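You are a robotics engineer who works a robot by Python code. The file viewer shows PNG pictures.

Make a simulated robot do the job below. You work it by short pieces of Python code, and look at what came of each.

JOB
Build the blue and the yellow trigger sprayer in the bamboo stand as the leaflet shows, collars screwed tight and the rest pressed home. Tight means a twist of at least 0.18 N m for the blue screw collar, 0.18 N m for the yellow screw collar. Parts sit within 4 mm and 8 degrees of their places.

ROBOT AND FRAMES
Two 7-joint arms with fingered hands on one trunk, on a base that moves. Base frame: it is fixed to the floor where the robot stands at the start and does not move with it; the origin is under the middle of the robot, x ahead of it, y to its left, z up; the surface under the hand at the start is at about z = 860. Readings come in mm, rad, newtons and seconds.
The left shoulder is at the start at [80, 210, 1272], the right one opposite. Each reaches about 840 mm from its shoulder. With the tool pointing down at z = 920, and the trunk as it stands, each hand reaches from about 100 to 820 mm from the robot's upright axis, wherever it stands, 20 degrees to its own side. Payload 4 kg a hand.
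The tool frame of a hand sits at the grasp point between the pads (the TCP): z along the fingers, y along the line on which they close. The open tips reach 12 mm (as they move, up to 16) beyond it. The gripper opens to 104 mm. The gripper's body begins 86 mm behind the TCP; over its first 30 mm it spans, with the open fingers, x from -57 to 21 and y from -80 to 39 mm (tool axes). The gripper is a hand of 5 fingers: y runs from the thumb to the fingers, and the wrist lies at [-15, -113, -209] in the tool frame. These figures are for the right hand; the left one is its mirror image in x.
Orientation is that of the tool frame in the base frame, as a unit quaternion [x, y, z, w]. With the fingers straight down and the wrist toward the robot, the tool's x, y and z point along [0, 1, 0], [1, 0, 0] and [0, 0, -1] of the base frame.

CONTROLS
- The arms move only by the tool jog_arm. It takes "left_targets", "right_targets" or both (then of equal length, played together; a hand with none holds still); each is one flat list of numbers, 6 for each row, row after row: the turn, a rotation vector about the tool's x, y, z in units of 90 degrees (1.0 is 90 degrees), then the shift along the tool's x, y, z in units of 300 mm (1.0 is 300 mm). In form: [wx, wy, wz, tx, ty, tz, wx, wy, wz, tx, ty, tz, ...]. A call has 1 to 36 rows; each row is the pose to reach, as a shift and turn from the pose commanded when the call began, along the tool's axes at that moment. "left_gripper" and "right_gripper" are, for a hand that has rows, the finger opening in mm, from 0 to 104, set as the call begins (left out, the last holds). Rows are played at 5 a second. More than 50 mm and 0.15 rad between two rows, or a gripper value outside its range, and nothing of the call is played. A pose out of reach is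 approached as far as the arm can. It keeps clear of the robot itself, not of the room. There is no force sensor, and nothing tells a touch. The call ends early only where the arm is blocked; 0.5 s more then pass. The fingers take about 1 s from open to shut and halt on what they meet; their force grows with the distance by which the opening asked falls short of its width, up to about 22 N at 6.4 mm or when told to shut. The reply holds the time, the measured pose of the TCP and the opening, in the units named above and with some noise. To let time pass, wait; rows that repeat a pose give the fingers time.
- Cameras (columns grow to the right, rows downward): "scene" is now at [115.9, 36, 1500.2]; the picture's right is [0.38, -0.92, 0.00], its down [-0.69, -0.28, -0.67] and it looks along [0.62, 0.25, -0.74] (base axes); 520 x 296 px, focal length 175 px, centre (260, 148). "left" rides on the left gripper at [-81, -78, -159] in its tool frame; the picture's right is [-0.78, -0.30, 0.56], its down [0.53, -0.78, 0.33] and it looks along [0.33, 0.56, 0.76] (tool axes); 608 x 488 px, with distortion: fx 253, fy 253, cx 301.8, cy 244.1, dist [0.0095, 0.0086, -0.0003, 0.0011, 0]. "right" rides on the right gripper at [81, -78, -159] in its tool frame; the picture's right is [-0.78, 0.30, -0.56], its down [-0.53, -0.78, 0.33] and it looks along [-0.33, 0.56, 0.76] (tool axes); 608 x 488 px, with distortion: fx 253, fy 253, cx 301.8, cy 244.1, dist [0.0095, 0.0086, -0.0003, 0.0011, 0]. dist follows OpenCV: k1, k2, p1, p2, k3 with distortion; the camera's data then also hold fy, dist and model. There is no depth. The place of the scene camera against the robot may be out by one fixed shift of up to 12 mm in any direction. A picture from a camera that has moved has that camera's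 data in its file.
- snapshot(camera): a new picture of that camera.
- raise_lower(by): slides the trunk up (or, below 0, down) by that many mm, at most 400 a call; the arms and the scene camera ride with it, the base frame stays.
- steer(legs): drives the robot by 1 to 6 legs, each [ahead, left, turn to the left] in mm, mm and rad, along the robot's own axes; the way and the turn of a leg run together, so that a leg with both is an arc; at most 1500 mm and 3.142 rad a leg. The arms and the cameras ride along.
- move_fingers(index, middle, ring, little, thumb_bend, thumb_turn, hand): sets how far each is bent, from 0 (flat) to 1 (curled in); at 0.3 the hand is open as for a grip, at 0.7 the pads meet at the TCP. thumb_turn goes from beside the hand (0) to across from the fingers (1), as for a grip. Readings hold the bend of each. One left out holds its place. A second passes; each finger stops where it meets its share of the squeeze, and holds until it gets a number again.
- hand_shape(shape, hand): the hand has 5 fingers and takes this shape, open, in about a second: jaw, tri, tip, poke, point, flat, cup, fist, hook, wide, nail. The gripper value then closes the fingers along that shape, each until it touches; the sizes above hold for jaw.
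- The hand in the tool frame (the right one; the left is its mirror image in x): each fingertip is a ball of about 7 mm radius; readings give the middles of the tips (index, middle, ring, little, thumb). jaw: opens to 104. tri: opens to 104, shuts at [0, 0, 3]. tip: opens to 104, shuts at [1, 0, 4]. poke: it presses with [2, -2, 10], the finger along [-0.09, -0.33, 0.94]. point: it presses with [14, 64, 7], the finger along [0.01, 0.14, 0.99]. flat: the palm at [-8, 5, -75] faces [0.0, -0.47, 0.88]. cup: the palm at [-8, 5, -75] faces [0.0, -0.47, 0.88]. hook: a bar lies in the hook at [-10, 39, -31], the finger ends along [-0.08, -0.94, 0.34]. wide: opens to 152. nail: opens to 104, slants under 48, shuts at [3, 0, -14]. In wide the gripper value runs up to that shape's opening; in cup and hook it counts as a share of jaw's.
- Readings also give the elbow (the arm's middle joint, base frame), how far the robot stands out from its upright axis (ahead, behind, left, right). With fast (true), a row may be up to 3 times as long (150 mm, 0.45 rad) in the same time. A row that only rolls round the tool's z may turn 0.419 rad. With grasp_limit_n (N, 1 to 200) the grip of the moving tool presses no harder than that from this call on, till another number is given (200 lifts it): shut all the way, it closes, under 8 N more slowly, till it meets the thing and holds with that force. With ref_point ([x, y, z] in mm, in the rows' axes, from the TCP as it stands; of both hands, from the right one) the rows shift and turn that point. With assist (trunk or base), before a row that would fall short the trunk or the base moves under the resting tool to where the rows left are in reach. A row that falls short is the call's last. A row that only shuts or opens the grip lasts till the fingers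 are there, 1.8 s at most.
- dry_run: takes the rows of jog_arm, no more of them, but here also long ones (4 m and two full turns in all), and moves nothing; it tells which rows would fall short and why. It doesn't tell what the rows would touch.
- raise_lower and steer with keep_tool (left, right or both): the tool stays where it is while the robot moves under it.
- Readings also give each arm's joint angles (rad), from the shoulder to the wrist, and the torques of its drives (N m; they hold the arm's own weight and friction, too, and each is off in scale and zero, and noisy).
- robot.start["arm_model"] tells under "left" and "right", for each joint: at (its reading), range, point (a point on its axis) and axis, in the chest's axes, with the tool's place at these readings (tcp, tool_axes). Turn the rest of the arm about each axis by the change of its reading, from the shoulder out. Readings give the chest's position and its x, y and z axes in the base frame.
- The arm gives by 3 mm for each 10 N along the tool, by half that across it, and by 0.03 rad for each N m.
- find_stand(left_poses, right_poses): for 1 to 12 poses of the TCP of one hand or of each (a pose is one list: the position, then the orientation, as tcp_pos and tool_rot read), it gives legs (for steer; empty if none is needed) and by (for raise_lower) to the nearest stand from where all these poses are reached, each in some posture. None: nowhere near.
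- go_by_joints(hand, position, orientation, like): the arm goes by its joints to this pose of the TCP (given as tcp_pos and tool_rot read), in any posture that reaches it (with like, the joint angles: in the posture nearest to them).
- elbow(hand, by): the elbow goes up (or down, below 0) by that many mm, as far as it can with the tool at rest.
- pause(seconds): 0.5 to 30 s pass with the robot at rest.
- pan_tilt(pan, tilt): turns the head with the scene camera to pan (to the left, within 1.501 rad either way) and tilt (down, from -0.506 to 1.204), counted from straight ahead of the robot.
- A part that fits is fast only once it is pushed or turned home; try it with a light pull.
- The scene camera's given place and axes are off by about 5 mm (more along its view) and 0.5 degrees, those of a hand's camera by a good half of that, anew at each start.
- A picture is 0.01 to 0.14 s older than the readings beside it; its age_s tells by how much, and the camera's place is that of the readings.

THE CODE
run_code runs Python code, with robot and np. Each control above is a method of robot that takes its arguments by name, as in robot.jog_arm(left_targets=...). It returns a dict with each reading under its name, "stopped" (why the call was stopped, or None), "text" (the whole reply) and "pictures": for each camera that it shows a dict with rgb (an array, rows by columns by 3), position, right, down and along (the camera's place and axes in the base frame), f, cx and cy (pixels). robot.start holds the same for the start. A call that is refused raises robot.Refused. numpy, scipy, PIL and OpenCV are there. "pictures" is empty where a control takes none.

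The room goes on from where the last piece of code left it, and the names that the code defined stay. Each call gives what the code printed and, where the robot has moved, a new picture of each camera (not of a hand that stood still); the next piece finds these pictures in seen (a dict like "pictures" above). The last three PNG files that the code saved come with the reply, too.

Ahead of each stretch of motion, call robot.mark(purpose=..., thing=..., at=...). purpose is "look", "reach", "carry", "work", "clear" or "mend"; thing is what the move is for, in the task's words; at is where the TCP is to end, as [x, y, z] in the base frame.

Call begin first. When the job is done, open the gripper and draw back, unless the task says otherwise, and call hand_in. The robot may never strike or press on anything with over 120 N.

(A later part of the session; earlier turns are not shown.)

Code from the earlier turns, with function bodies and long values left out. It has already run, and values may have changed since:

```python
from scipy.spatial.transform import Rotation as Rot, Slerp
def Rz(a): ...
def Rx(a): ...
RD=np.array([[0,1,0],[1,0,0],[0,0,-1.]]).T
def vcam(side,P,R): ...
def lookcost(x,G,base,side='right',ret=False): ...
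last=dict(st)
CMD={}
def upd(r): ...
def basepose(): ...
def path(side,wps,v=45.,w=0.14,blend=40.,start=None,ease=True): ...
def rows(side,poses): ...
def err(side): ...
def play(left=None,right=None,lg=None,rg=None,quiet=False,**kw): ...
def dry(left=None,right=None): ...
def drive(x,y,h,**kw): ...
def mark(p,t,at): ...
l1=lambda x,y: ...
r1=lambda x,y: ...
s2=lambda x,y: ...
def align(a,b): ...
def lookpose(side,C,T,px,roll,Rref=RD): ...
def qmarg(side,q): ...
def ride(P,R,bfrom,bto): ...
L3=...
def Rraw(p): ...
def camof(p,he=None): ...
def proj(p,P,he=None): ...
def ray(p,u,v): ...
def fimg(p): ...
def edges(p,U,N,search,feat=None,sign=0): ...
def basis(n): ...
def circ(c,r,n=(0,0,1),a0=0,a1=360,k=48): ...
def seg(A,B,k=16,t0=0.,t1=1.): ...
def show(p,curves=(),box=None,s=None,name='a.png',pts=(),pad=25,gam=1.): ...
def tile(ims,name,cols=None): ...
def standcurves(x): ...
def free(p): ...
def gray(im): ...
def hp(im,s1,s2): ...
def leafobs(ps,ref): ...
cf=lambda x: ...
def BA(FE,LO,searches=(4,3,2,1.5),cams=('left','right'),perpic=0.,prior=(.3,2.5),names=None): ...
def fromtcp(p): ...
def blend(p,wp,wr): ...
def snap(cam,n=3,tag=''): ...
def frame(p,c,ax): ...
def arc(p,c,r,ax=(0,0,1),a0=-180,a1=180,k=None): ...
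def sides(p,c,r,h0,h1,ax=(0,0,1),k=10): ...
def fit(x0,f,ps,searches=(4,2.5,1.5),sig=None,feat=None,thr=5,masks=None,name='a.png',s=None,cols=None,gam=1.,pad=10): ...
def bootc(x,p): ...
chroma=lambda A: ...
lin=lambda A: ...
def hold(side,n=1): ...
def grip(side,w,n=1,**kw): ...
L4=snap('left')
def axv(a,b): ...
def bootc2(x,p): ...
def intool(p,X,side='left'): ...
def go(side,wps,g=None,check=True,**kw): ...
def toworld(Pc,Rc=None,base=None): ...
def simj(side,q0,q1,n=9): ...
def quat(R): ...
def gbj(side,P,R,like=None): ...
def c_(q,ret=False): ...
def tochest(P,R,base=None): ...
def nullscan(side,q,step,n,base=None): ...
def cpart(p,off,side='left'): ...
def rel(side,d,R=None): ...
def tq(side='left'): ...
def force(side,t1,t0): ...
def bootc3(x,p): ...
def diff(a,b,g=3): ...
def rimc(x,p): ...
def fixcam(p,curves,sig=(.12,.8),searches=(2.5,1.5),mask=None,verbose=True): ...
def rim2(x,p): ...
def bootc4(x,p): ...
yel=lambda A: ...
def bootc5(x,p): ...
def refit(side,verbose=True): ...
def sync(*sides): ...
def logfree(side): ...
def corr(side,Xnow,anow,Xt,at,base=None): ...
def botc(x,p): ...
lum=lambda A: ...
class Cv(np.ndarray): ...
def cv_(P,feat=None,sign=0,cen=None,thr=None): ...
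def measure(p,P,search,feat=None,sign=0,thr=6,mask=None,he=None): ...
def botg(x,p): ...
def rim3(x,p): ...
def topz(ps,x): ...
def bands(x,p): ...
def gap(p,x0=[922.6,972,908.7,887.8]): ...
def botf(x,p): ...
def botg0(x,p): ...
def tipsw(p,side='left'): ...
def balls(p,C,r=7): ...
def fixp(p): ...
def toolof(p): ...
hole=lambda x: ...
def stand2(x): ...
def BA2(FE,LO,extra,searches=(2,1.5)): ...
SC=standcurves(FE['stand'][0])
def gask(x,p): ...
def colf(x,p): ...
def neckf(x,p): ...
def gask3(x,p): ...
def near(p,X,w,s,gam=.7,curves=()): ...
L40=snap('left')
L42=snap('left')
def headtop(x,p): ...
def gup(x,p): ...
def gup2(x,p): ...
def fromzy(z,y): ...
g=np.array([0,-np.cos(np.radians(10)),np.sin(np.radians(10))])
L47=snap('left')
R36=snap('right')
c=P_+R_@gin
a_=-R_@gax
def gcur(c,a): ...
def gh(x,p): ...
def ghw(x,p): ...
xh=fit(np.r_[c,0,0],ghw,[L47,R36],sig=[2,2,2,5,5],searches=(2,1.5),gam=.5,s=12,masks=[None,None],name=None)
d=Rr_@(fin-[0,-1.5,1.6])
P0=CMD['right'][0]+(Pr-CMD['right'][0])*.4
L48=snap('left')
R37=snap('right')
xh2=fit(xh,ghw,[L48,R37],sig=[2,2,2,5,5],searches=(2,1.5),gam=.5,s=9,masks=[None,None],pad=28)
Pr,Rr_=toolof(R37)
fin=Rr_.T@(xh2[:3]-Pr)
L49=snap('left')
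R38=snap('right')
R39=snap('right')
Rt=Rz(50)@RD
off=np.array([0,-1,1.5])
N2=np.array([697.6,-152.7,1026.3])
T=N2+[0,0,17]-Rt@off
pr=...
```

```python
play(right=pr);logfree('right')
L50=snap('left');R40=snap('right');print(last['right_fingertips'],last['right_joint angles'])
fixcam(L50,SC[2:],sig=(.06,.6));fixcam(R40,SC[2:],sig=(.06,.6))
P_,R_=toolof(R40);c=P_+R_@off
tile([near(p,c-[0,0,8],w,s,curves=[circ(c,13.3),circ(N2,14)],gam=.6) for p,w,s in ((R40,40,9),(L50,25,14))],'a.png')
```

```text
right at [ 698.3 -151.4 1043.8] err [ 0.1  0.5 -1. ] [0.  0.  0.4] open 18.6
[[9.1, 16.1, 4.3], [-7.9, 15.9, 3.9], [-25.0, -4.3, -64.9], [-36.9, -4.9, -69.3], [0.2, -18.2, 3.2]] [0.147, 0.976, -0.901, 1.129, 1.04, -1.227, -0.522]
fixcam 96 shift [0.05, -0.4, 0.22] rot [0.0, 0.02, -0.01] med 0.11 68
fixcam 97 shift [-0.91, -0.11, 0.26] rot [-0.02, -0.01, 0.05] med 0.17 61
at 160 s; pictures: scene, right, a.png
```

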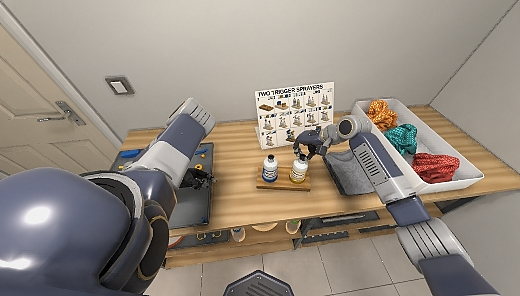

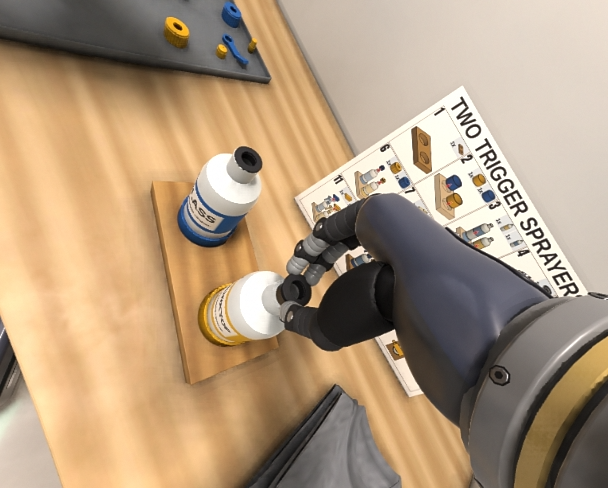

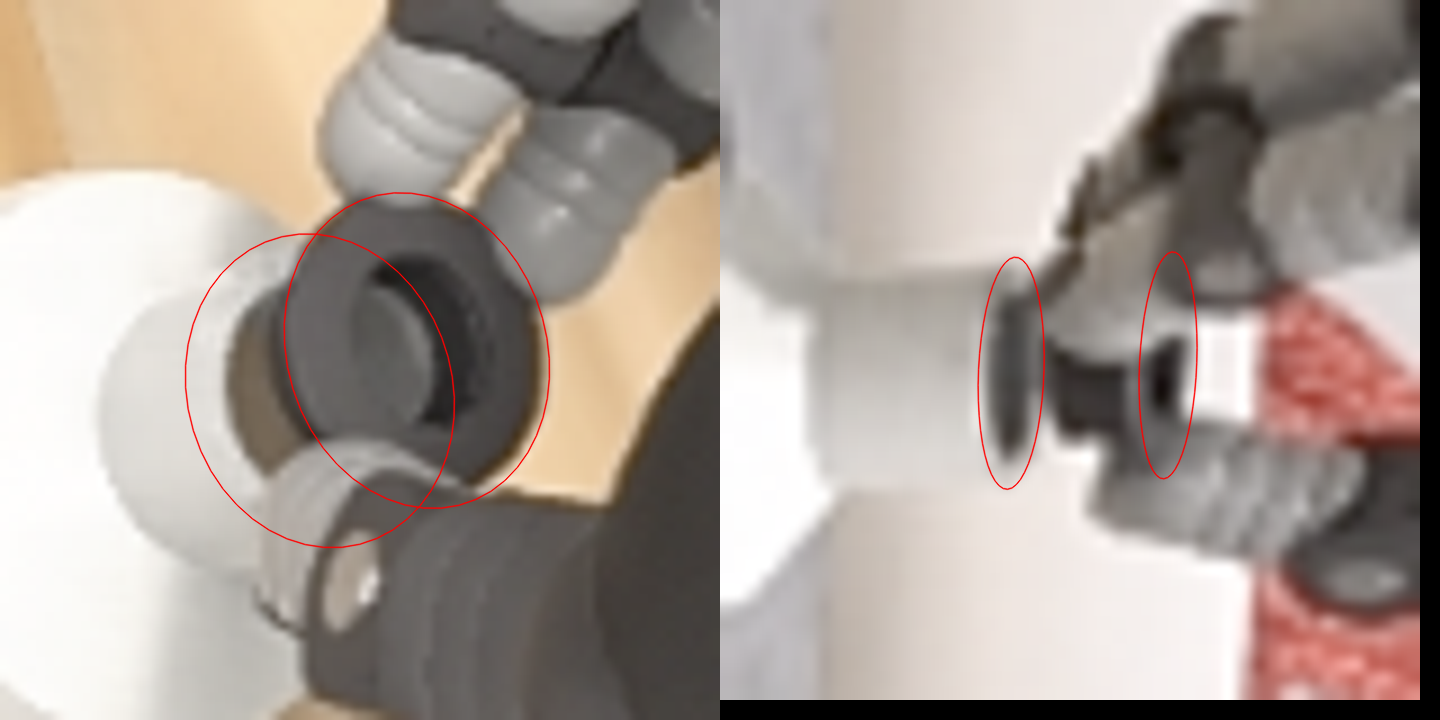

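```python
np.set_printoptions(precision=2)
def asif(p,q):
    "picture p seen as if taken from q's camera pose (for things held in that hand)"
    o={k:v for k,v in p.items() if k!='_R'}
    for k in('position','right','down','along'): o[k]=q[k]
    return o
V=asif(R39,R40);V['v']=1
def g4(x,p):
    c=np.array(x[:3]);ax=axv(x[3],x[4])
    if p['cam']=='left': return [cv_(s_,lum,1,c-ax*6) for s_ in sides(p,c,9.5,-8,-5,ax,k=5)]+[cv_(arc(p,c,7.4,ax),lum,1,c,thr=3)]
    if p.get('v'): return [cv_(arc(p,c,13.3,ax,170,250),lum,1,c),cv_(arc(p,c,7.4,ax,-70,70),lum,-1,c),cv_(arc(p,c-ax*9.2,7.4,ax,125,235),lum,-1,c-ax*9),cv_(arc(p,c-ax*9.2,9.5,ax,-40,30),lum,1,c)]
    return [cv_(arc(p,c,7.4,ax,110,250),lum,1,c,thr=3),cv_(arc(p,c,13.3,ax,170,250),lum,1,c),cv_(arc(p,c,13.3,ax,-90,-40),lum,1,c)]
xg=fit(np.r_[c,0,0],g4,[V,R40,L50],sig=[2,2,2,10,10],searches=(3,2,1.5),masks=[None]*3,gam=.6,s=12,cols=3)
def neckf2(x,p):
    c=np.array(x[:3]);return [cv_(arc(p,c,10.5,(0,0,1),*((-180,180) if p['cam']=='left' else (-50,55))),lum,1,c)]
n2=fit(N2,neckf2,[R40,L50],sig=[1,1,.3],searches=(2,1.5),masks=[None]*2,name=None)
ax=axv(*xg[3:5]);print(R_.T@(xg[:3]-P_),xg[:3]-9*ax,n2)
```

```text
fit [ 697.99 -151.66 1042.6     2.03    2.81] sd [0.26 0.18 0.27 1.1  1.4 ] med 0.19 n 114
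fit [ 697.75 -153.   1026.19] sd [0.27 0.46 0.26] med 0.16 n 59
[-0.04 -0.22  1.61] [ 697.68 -152.1  1033.62] [ 697.75 -153.   1026.19]
at 160 s; pictures: a.png
```

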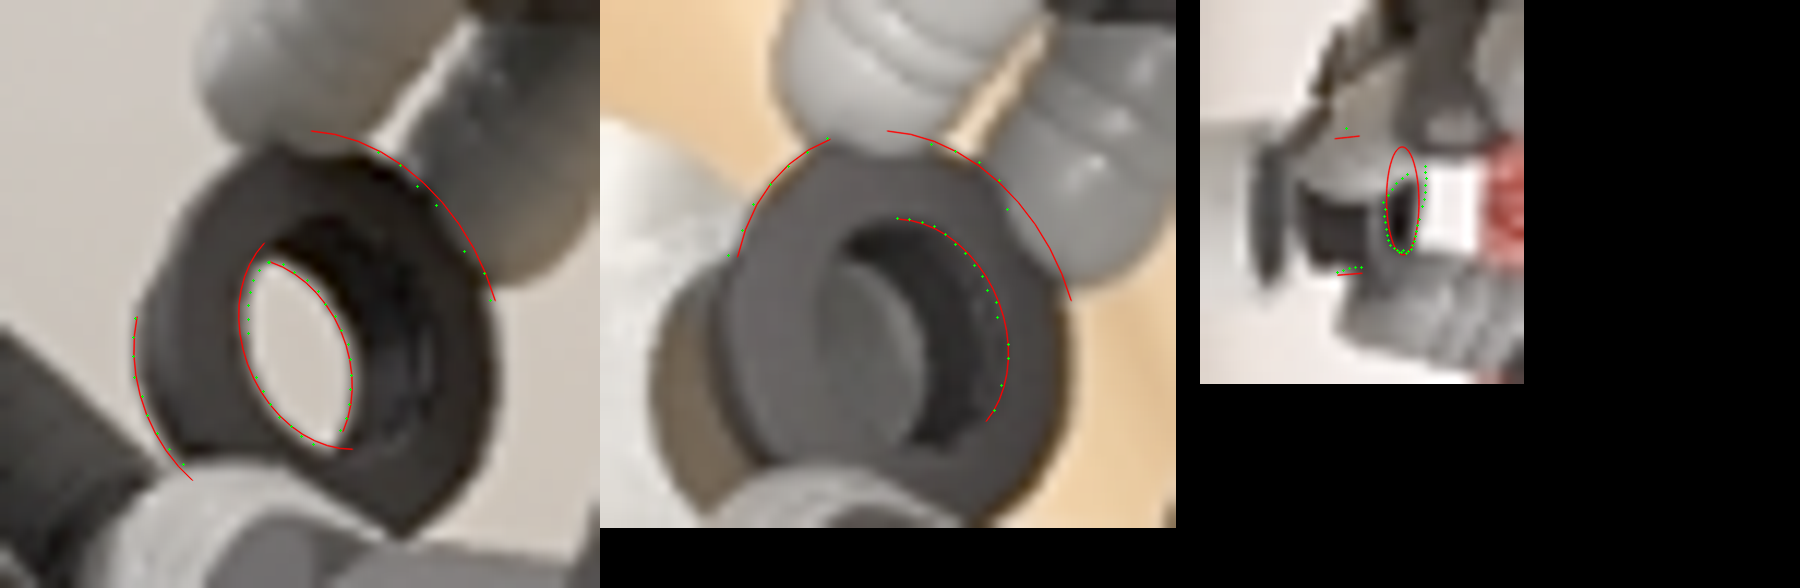

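```python
def g4(x,p):
    c=np.array(x[:3]);ax=axv(x[3],x[4])
    if p['cam']=='left': return [cv_(s_,lum,1,c-ax*6) for s_ in sides(p,c,9.5,-8,-5,ax,k=5)]+[cv_(arc(p,c,7.4,ax),lum,1,c,thr=3)]
    if p.get('v'): return [cv_(arc(p,c,13.3,ax,105,165),lum,1,c),cv_(arc(p,c,7.4,ax,-70,70),lum,-1,c),cv_(arc(p,c-ax*9.2,7.4,ax,125,235),lum,-1,c-ax*9),cv_(arc(p,c-ax*9.2,9.5,ax,-40,30),lum,1,c)]
    return [cv_(arc(p,c,7.4,ax,110,250),lum,1,c,thr=3),cv_(arc(p,c,13.3,ax,105,165),lum,1,c),cv_(arc(p,c,13.3,ax,-90,-40),lum,1,c)]
xg=fit(xg,g4,[V,R40,L50],sig=[2,2,2,10,10],searches=(2,1.5),masks=[None]*3,name=None)
ax=axv(*xg[3:5]);bot=xg[:3]-9*ax;print(bot,n2);assert np.linalg.norm((bot-n2)[:2])<2.5
np.set_printoptions(precision=1)
Pq,Rq=corr('right',bot,ax,[n2[0],n2[1],1030],[0,0,1]);t0_=tq('right')
play(right=[(Pq-[0,0,d],Rq) for d in (-1,1,3.5,6,8)])
print('F',force('right',tq('right'),t0_),last['right_fingertips'])
L51=snap('left');R41=snap('right')
tile([near(p,N2+[0,0,3],w,s,gam=.6) for p,w,s in ((R41,40,9),(L51,25,14))],'a.png')
```

```text
fit [ 698.01 -151.57 1042.55    2.21    2.37] sd [0.26 0.17 0.28 1.1  1.35] med 0.18 n 113
[ 697.66 -151.94 1033.57] [ 697.75 -153.   1026.19]
right at [ 698.3 -154.9 1034.3] err [ 0.3 -1.7  1.4] [-0.1 -0.2  0.4] open 20.1
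F [ 0.8  0.9 -1.8] [[9.1, 16.1, 4.3], [-9.4, 14.6, 3.6], [-24.4, -5.0, -64.1], [-37.0, -6.0, -69.7], [0.2, -18.2, 3.2]]
at 162 s; pictures: scene, right, a.png
```

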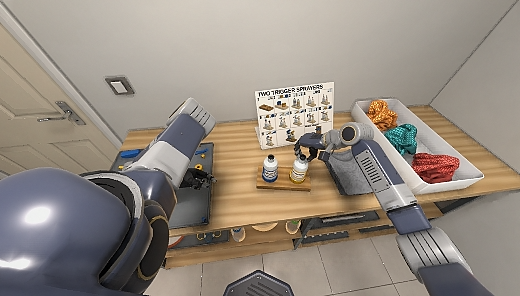

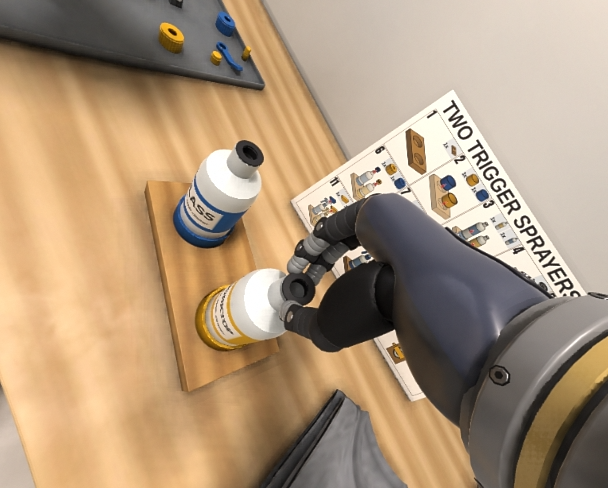

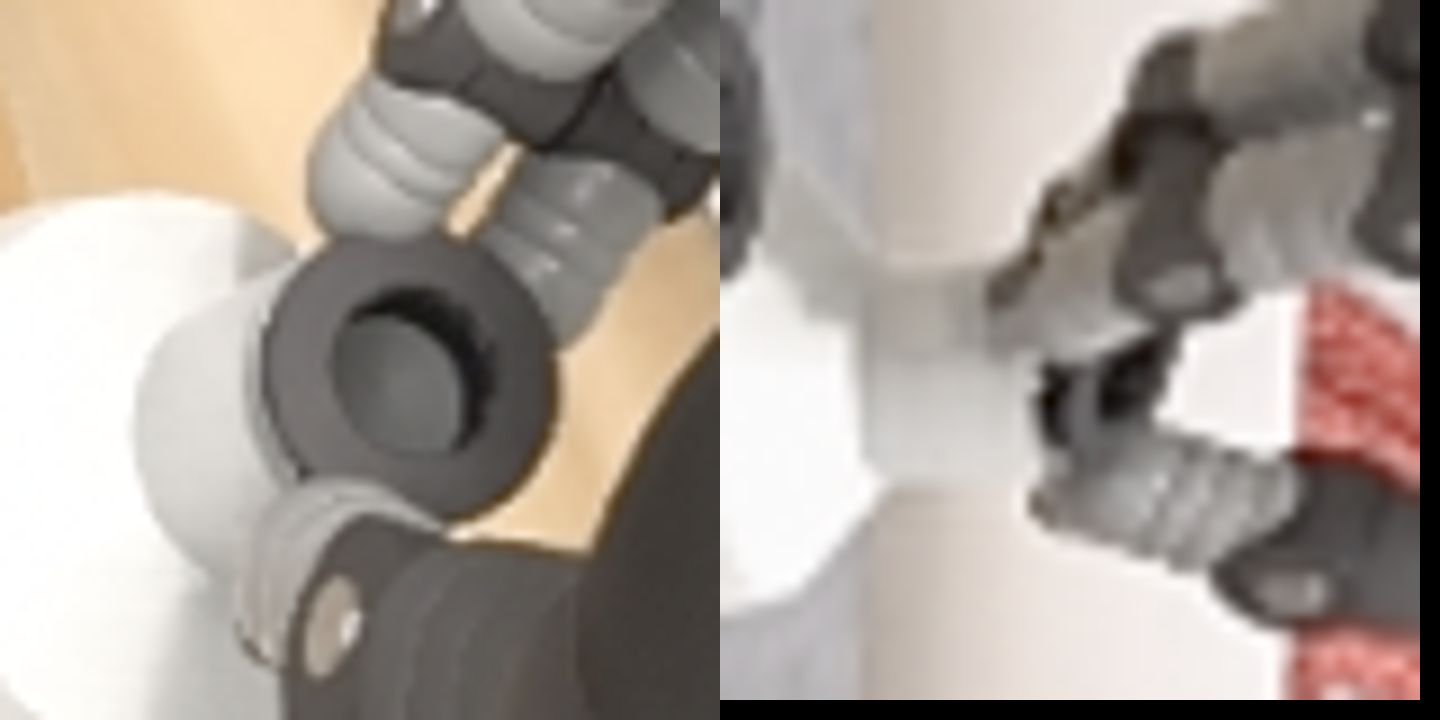

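```python
np.set_printoptions(precision=2)
fixcam(L51,SC[2:],sig=(.06,.6));fixcam(R41,SC[2:],sig=(.06,.6))
def g5(x,p):
    c=np.array(x[:3]);ax=axv(x[3],x[4])
    if p['cam']=='left': return [cv_(arc(p,c,7.4,ax,-170,10),lum,1,c,thr=3)]
    return [cv_(arc(p,c,7.4,ax,110,250),lum,1,c,thr=3),arc(p,c,7.4,ax,-80,80),cv_(arc(p,c,13.3,ax,100,175),lum,1,c),cv_(arc(p,c-ax*1.5,13.3,ax,-90,40),lum,1,c),cv_(arc(p,c-ax*9.2,7.4,ax,130,230),lum,-1,c-ax*9,thr=3)]
xg=fit([697,-153,1034,-15,0],g5,[R41,L51],sig=[2,2,2,15,15],searches=(3,2,1.5),masks=[None]*2,gam=.6,s=12,pad=18)
ax=axv(*xg[3:5]);print(xg[:3]-9*ax)
def neck3(x,p):
    c=np.array(x[:3]);return sides(p,c,14,-16,-6,k=6)+[arc(p,c-[0,0,x[3]],14,a0=-60,a1=60)]
n2b=fit(np.r_[n2,20],neck3,[R41,L51],sig=[2,2,.1,2],searches=(2,1.5),masks=[None]*2,name='b.png',s=12,thr=3)
n2a=fit(np.r_[n2,20],neck3,[R40,L50],sig=[2,2,.1,2],searches=(2,1.5),masks=[None]*2,name=None,thr=3)
```

```text
fixcam 98 shift [0.07, -0.45, 0.19] rot [0.0, 0.02, -0.02] med 0.15 77
fixcam 99 shift [-0.19, 0.35, 0.06] rot [0.01, -0.0, 0.01] med 0.12 66
fit [ 696.95 -153.79 1035.53  -18.6     8.03] sd [0.32 0.19 0.39 2.11 1.11] med 0.19 n 82
[ 699.79 -154.98 1027.07]
fit [ 698.94 -153.41 1026.2    18.51] sd [0.46 0.47 0.1  0.42] med 0.18 n 34
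fit [ 698.32 -153.13 1026.2    18.96] sd [0.27 0.23 0.1  0.35] med 0.1 n 43
at 162 s; pictures: a.png, b.png
```

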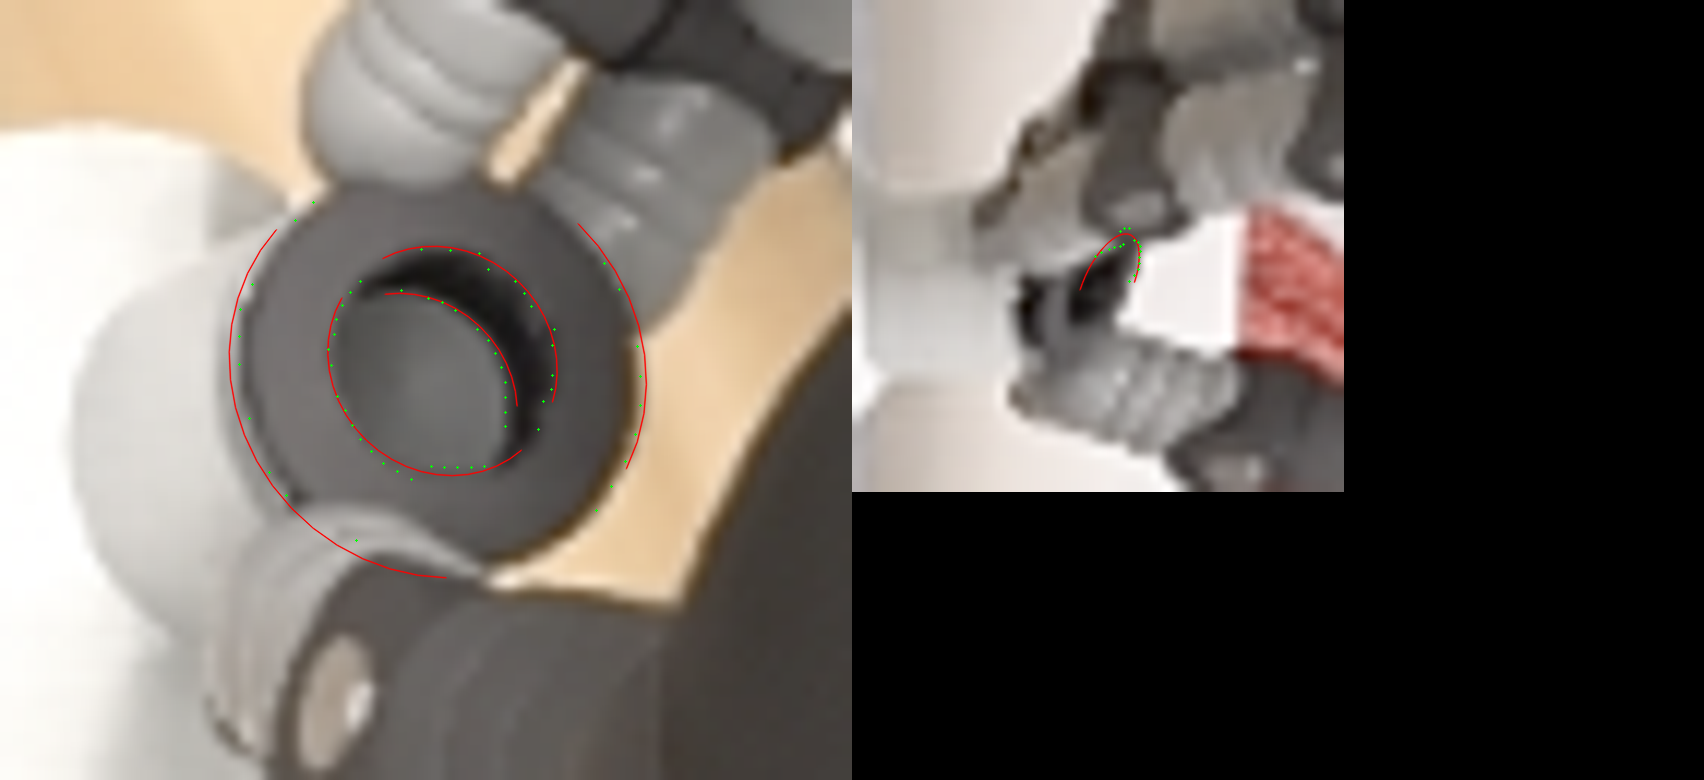

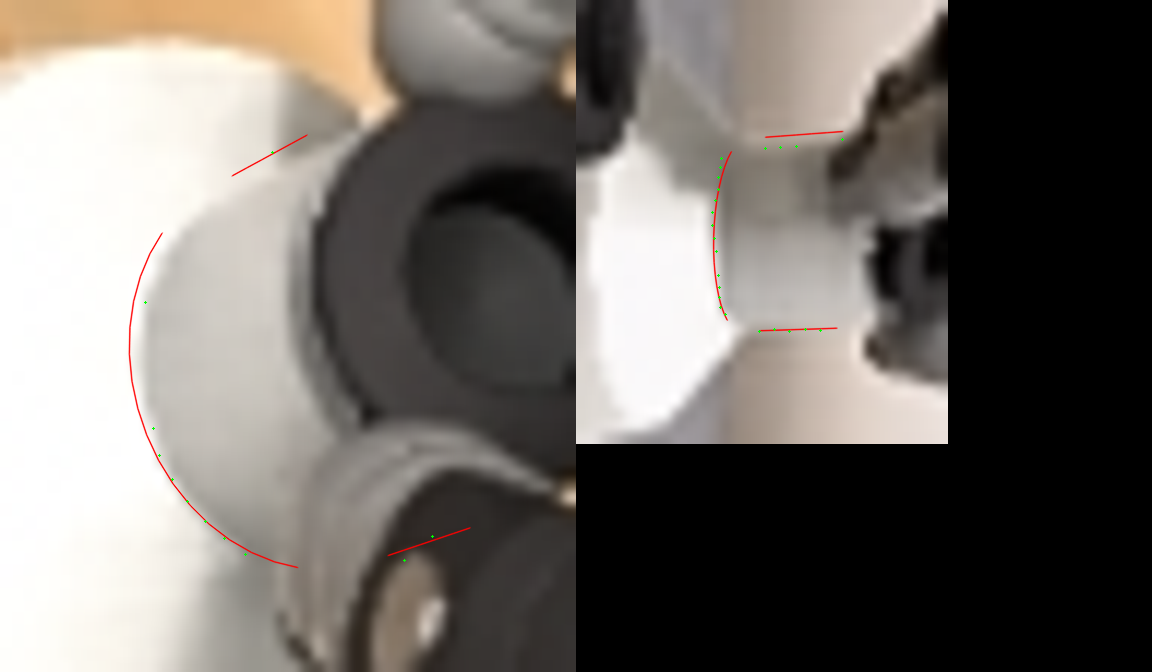

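```python
np.set_printoptions(precision=1)
bot=xg[:3]-9*ax;at=ax*.55+np.array([0,0,.45])
Pq,Rq=corr('right',bot,ax,[697.6,-152.6,bot[2]+.3],at,base=(CMD['right'][0]+[0,-.5,1],CMD['right'][1]));print(Pq-CMD['right'][0])
go('right',[(Pq,Rq)],v=2,w=.07,ease=False);print('F',force('right',tq('right'),t0_),last['right_fingertips'])
L52=snap('left');R42=snap('right')
tile([near(p,N2+[0,0,3],w,s,gam=.6) for p,w,s in ((R42,40,9),(L52,25,14))],'a.png')
```

```text
[-1.2  1.5  1.6]
right at [ 698.  -151.9 1034.1] err [ 1.2 -0.2 -0.4] [-0.  -0.2  0.1] open 18.2
F [ 1.4  1.8 -1.5] [[8.2, 16.0, 4.3], [-9.4, 14.6, 3.6], [-24.4, -5.0, -64.1], [-37.0, -6.0, -69.7], [0.2, -18.2, 3.2]]
at 163 s; pictures: scene, right, a.png
```

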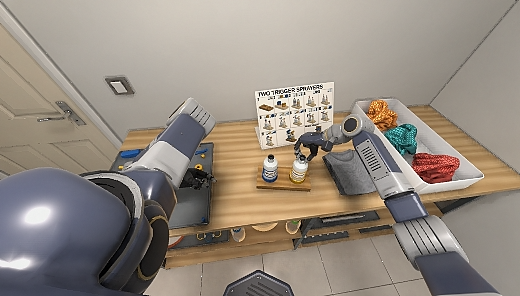

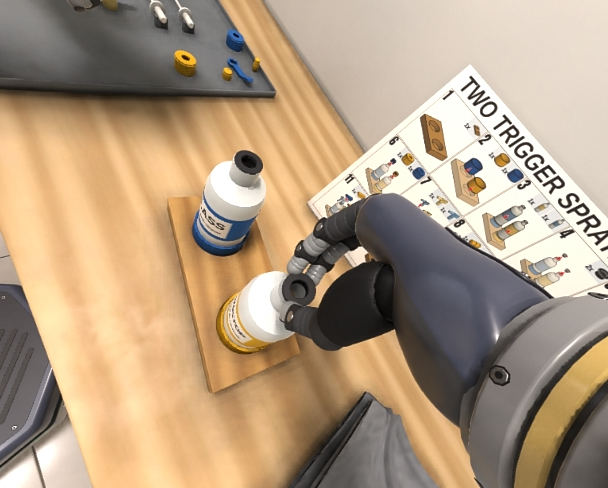

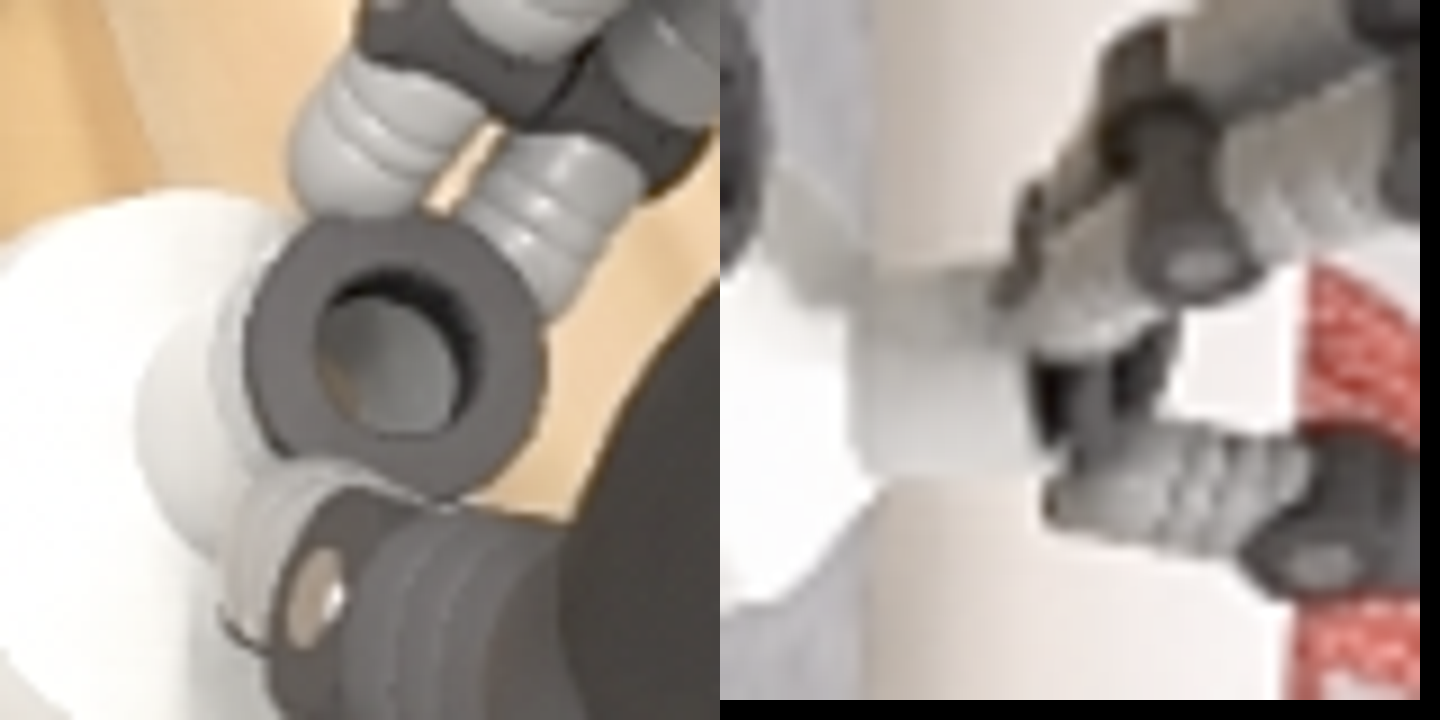

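```python
np.set_printoptions(precision=2)
fixcam(L52,SC[2:],sig=(.06,.6));fixcam(R42,SC[2:],sig=(.06,.6))
def g6(x,p):
    c=np.array(x[:3]);ax=axv(x[3],x[4])
    if p['cam']=='left': return [cv_(arc(p,c,7.4,ax,0,170),lum,1,c,thr=3)]
    return [cv_(arc(p,c,7.3,ax,120,250),lum,1,c,thr=3),cv_(arc(p,c,13.1,ax,90,165),lum,1,c),cv_(arc(p,c-ax*1.5,13.1,ax,-90,20),lum,1,c),cv_(arc(p,c-ax*9.2,7.3,ax,130,230),lum,-1,c-ax*9,thr=3)]
xg=fit([696.5,-152.5,1035.5,-12,5],g6,[R42,L52],sig=[2,2,2,15,15],searches=(2.5,2,1.5),masks=[None]*2,gam=.6,s=12,pad=18,name=None)
ax=axv(*xg[3:5]);print(xg[:3]-9*ax)
def neck4(x,p):
    c=np.array(x[:3])
    if p['cam']=='left': return sides(p,c,13.8,-16,-6,k=6)
    return [cv_(arc(p,c,13.8,a0=-70,a1=20),lum,1,c,thr=2),cv_(arc(p,c-[0,0,x[3]],13.8,a0=-60,a1=60),lum,1,c,thr=2)]
n2b=fit(np.r_[n2,19.5],neck4,[R42,L52],sig=[2,2,.1,2],searches=(2,1.5),masks=[None]*2,name=None,s=12,thr=3)
cs=[circ(xg[:3],13.1,ax),circ(xg[:3],7.3,ax),circ(xg[:3]-9.2*ax,9.6,ax),circ(n2b[:3],13.8),circ(n2b[:3],10.5)]
tile([near(p,N2+[0,0,5],w,s,gam=.6,curves=cs) for p,w,s in ((R42,30,14),(L52,16,26))],'a.png')
```

```text
fixcam 100 shift [0.1, -0.37, 0.3] rot [0.0, 0.02, -0.0] med 0.1 67
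fixcam 101 shift [-0.37, -0.17, 0.32] rot [-0.01, -0.0, 0.01] med 0.12 58
fit [ 696.92 -152.84 1035.31  -12.49    3.49] sd [0.33 0.21 0.42 1.43 2.19] med 0.09 n 71
[ 698.87 -153.38 1026.54]
fit [ 697.43 -152.9  1026.2    19.1 ] sd [0.25 0.36 0.1  0.78] med 0.1 n 30
at 163 s; pictures: a.png
```

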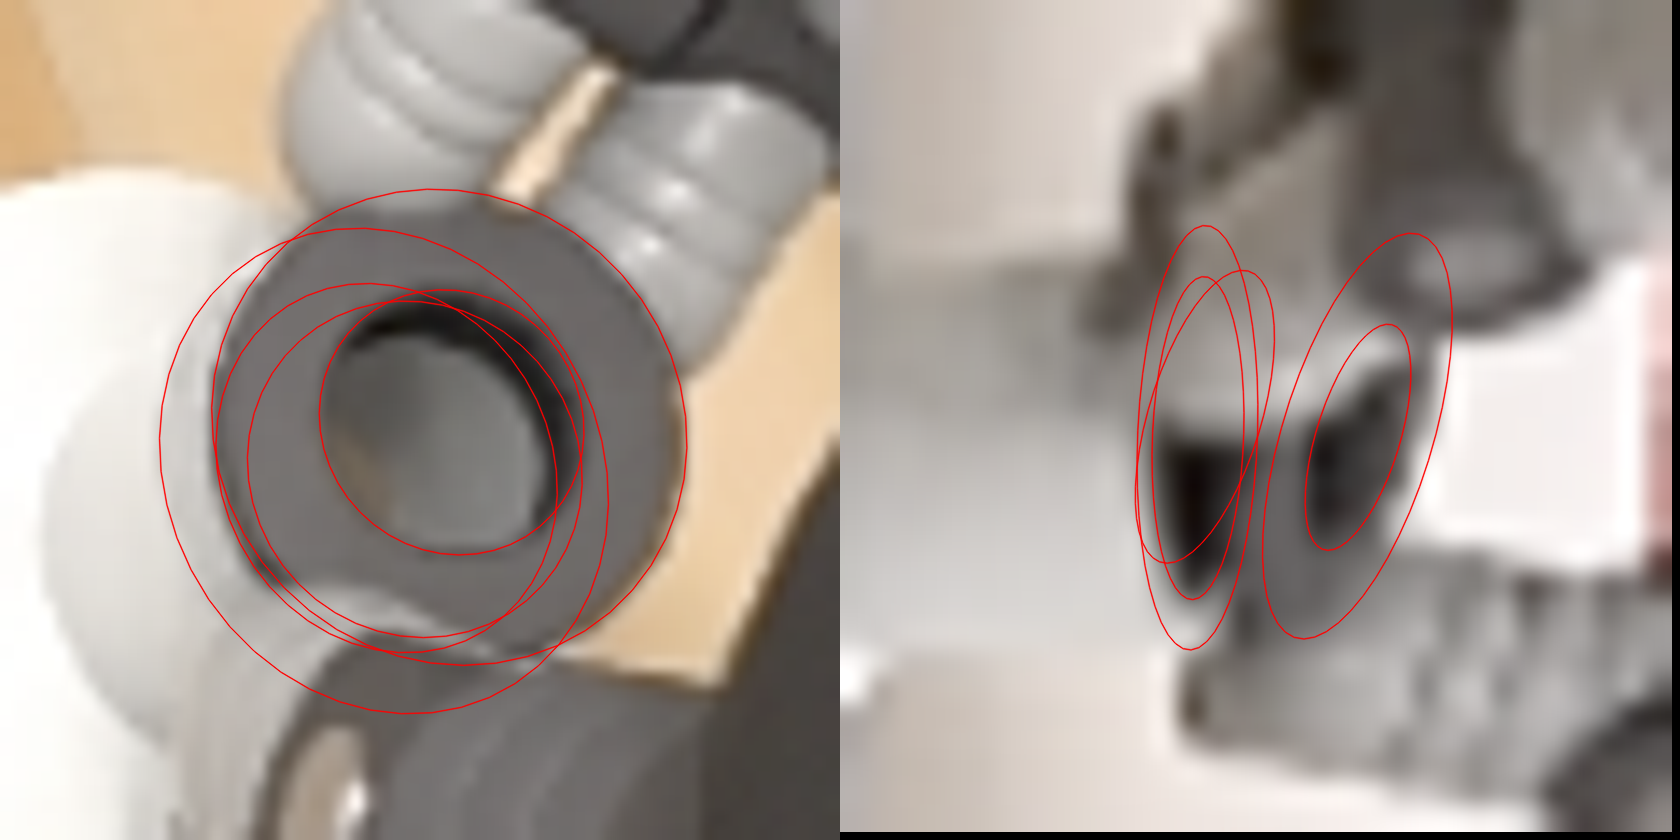

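```python
np.set_printoptions(precision=1)
play(right=[rel('right',(-1.4,.3,0)),rel('right',(-1.5,.3,-1.5)),rel('right',(-1.5,.3,-3))]);print('F',force('right',tq('right'),t0_),last['right_fingertips'])
L53=snap('left');R43=snap('right')
grip('right',34)
L54=snap('left');R44=snap('right')
tile([near(p,N2+[0,0,3],w,s,gam=.6) for p,w,s in ((R43,35,8),(L53,20,14),(R44,35,8),(L54,20,14))],'a.png',2)
```

```text
right at [ 695.5 -151.  1034.4] err [0.2 0.4 2.9] [ 0.  -0.3  0.1] open 18.5
F [-0.3  1.3 -3.9] [[9.0, 15.0, 4.0], [-8.6, 14.6, 4.3], [-24.4, -5.0, -64.1], [-37.0, -6.0, -69.7], [-0.1, -16.7, 3.4]]
right at [ 695.2 -151.  1031.8] err [-0.1  0.4  0.3] [-0.  -0.2  0.2] open 34.6
tips [[10.0, 24.6, 4.8], [-8.9, 24.3, 3.7], [-25.8, -8.1, -57.1], [-36.9, -8.2, -63.6], [-0.8, -25.6, 3.6]]
at 165 s; pictures: scene, right, a.png
```

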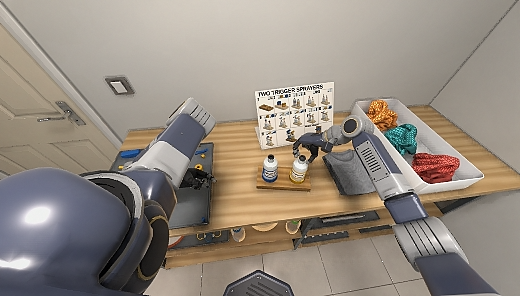

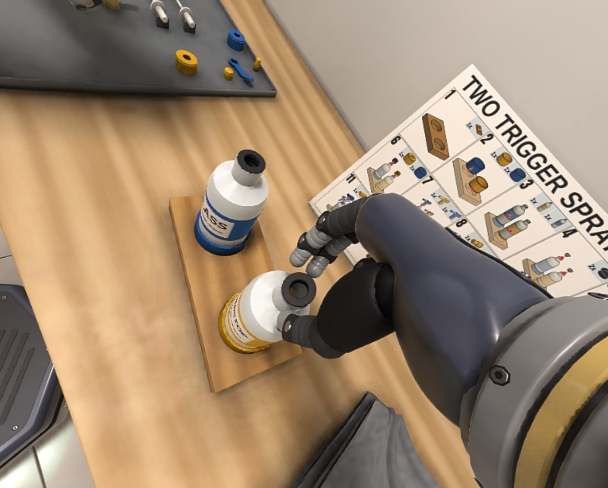

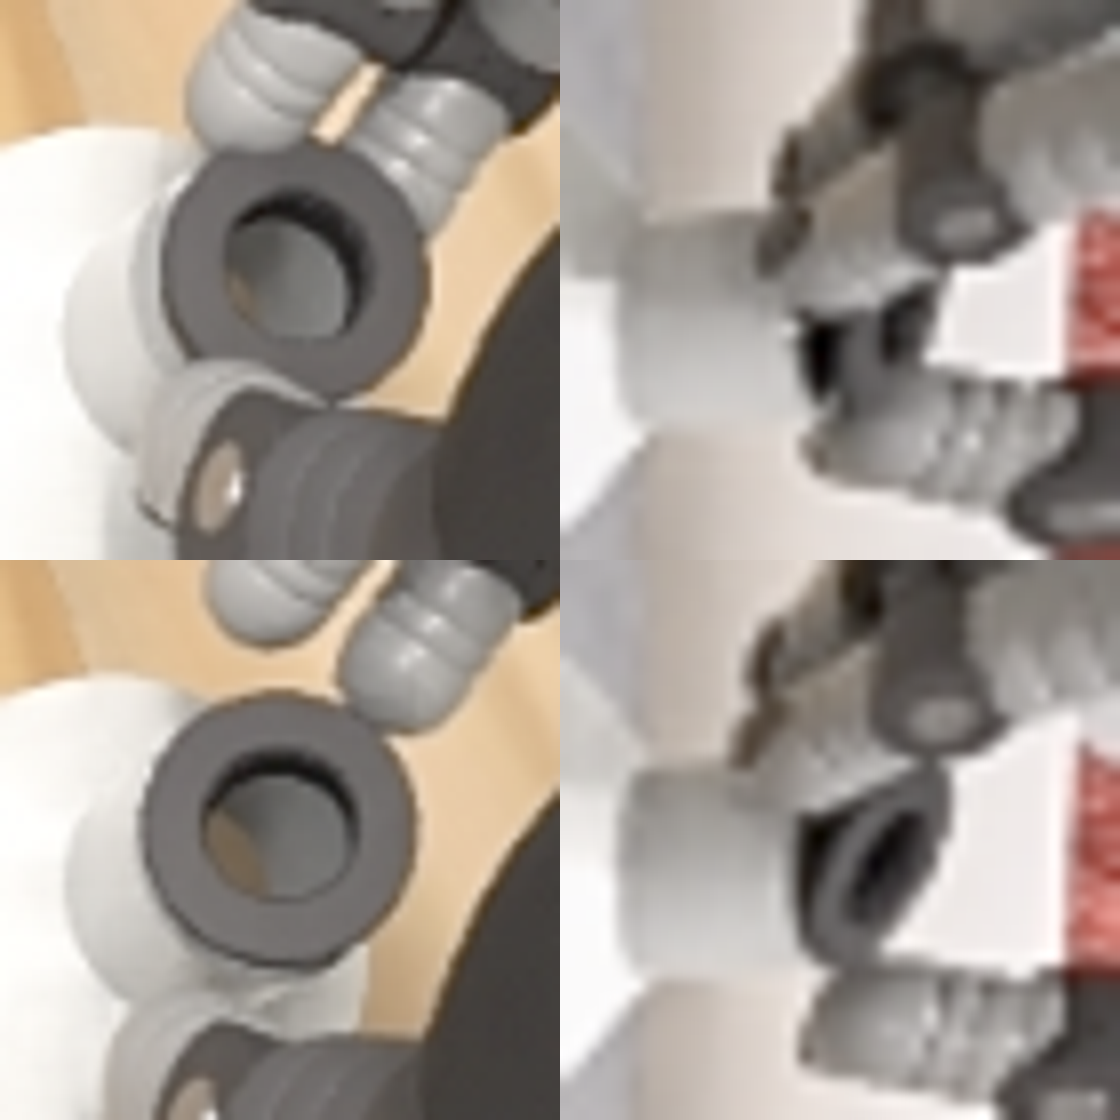

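```python
np.set_printoptions(precision=2)
fixcam(L54,SC[2:],sig=(.06,.6));fixcam(R44,SC[2:],sig=(.06,.6))
def g7(x,p):
    c=np.array(x[:3]);ax=axv(x[3],x[4])
    if p['cam']=='left': return [cv_(arc(p,c,7.4,ax),lum,1,c,thr=3),cv_(arc(p,c,13.1,ax,120,240),lum,1,c)]
    return [cv_(arc(p,c,7.3,ax,100,260),lum,1,c,thr=3),cv_(arc(p,c,13.1,ax,100,260),lum,1,c),cv_(arc(p,c-ax*1.5,13.1,ax,-80,80),lum,1,c),cv_(arc(p,c-ax*9.2,7.3,ax,130,230),lum,-1,c-ax*9,thr=3)]
xg=fit([695.5,-153.5,1034,-24,0],g7,[R44,L54],sig=[2,2,2,15,15],searches=(2.5,2,1.5),masks=[None]*2,gam=.6,s=12,pad=18,name=None)
ax=axv(*xg[3:5]);print(xg[:3]-9.2*ax)
n2b=fit(np.r_[n2,19.2],neck4,[R44,L54],sig=[2,2,.1,.3],searches=(2,1.5),masks=[None]*2,name=None,s=12,thr=3)
cs=[circ(xg[:3],13.1,ax),circ(xg[:3],7.3,ax),circ(xg[:3]-9.2*ax,9.6,ax),circ(n2b[:3],13.8),circ(n2b[:3],10.5)]
tile([near(p,N2+[0,0,5],w,s,gam=.6,curves=cs) for p,w,s in ((R44,30,14),(L54,16,26))],'a.png')
```

```text
fixcam 104 shift [0.14, -0.41, 0.26] rot [0.01, 0.01, -0.01] med 0.13 67
fixcam 105 shift [-0.51, -0.9, 0.39] rot [-0.02, 0.01, 0.02] med 0.1 55
fit [ 694.81 -151.84 1033.17  -22.37    4.67] sd [0.18 0.16 0.21 1.45 1.36] med 0.16 n 116
[ 698.3  -152.53 1024.69]
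fit [ 697.02 -152.08 1026.2    20.41] sd [0.27 0.3  0.1  0.77] med 0.12 n 35
at 165 s; pictures: a.png
```

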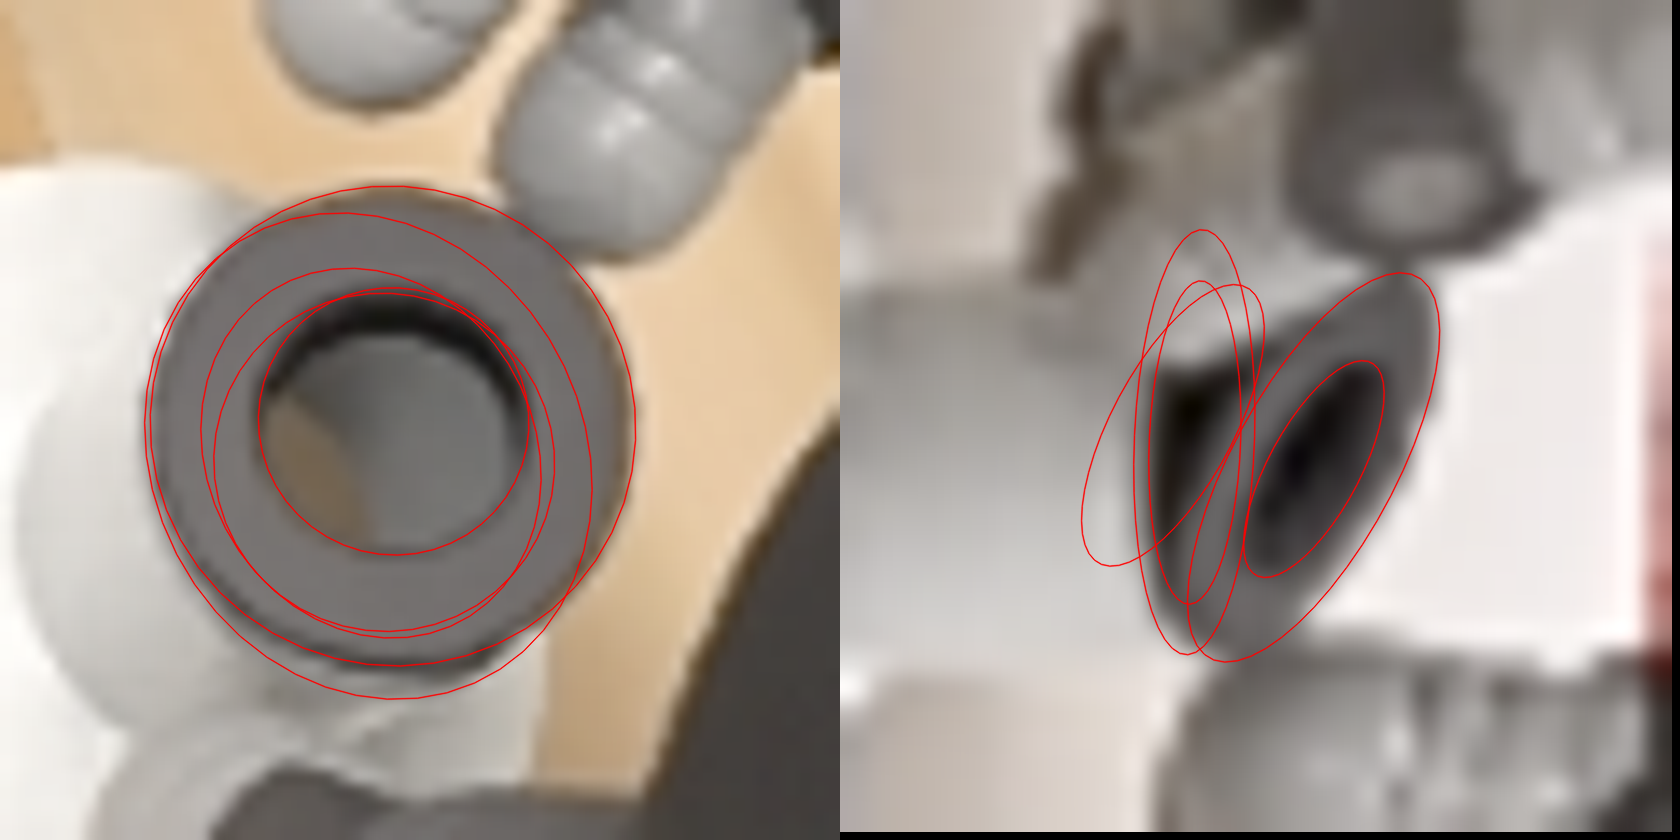

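```python
np.set_printoptions(precision=1)
Rq=Rz(50)@RD;mark('work','gasket',(697,-152.3,1039))
go('right',[((693.5,-153,1056),Rq)],v=8,w=.06,ease=False);t0_=tq('right')
play(right=[(np.array(P),Rq) for P in [(692.5,-153.5,1056),(692.5,-153.5,1055),(692.5,-153.5,1052),(692.5,-153.5,1049),(692.8,-153.3,1046),(693.3,-153,1043.5)]],rg=5)
print('F',force('right',tq('right'),t0_),last['right_fingertips'])
L55=snap('left');R45=snap('right')
tile([near(p,N2+[0,0,3],w,s,gam=.6) for p,w,s in ((R45,35,9),(L55,20,16))],'a.png',2)
```

```text
right at [ 693.2 -152.5 1056.3] err [-0.3  0.5  0.3] [-0.  -0.1 -0.1] open 34.7
right at [ 692.3 -153.  1044.1] err [-1.   0.   0.6] [0.  0.1 0.1] open 4.6
F [-2.3 -0.6 -0.8] [[9.7, 10.1, 4.2], [-8.5, 11.1, 4.6], [-24.8, -6.9, -54.3], [-37.4, -7.2, -62.3], [0.0, -10.0, 3.0]]
at 169 s; pictures: scene, right, a.png
```

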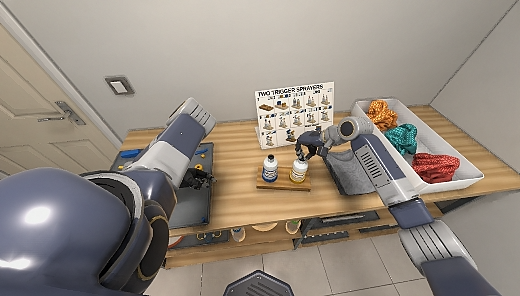

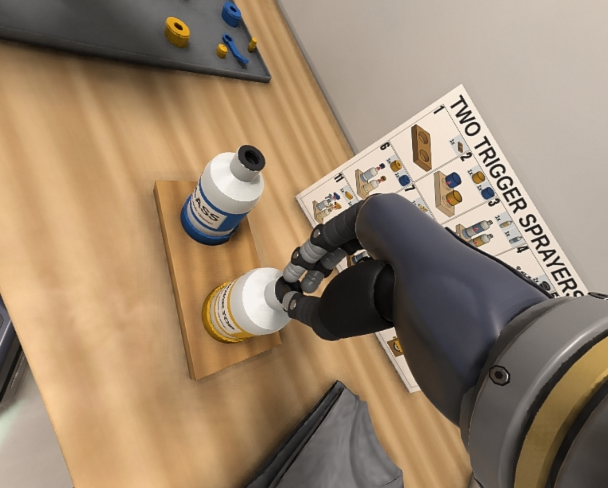

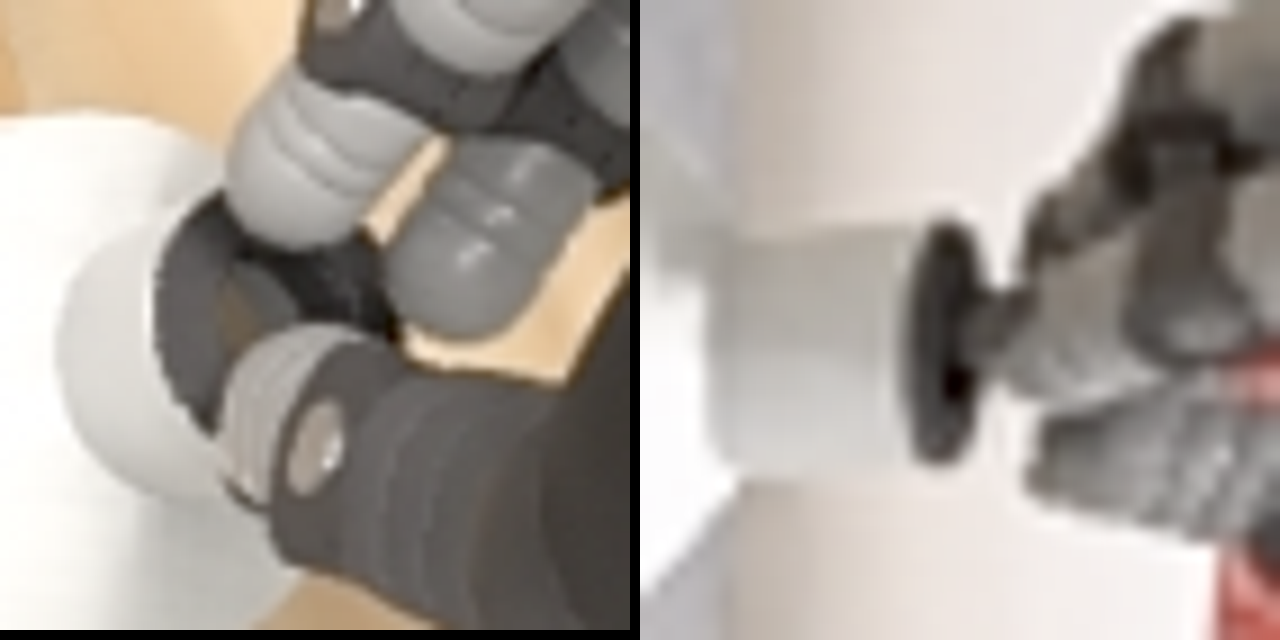

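```python
play(right=[(np.array(P),Rq) for P in [(697.3,-152.3,1043),(697.3,-152.3,1039),(697.3,-152.3,1035),(697.3,-152.3,1033)]])
print('F',force('right',tq('right'),t0_))
mark('clear','gasket',(697,-152,1060))
play(right=[(np.array(P),Rq) for P in [(697.3,-152.3,1040),(697.3,-152.3,1052),(697.3,-152.3,1062)]]);logfree('right')
R46=snap('right');L56=snap('left')
tile([near(L3,(728,455,884),55,7,gam=.7),near(L4,(728,455,884),60,7,gam=.7),near(L40,(682,440,884),60,7,gam=.7),near(L42,(682,440,884),45,9,gam=.7)],'a.png',2)
```

```text
right at [ 697.  -150.9 1039.6] err [-0.3  1.4  6.6] [ 0.4 -0.4  0. ] open 4.6
F [ -0.5   0.3 -13.3]
right at [ 695.8 -151.6 1063.7] err [-1.5  0.7  1.7] [0. 0. 0.] open 4.7
at 171 s; pictures: scene, right, a.png
```

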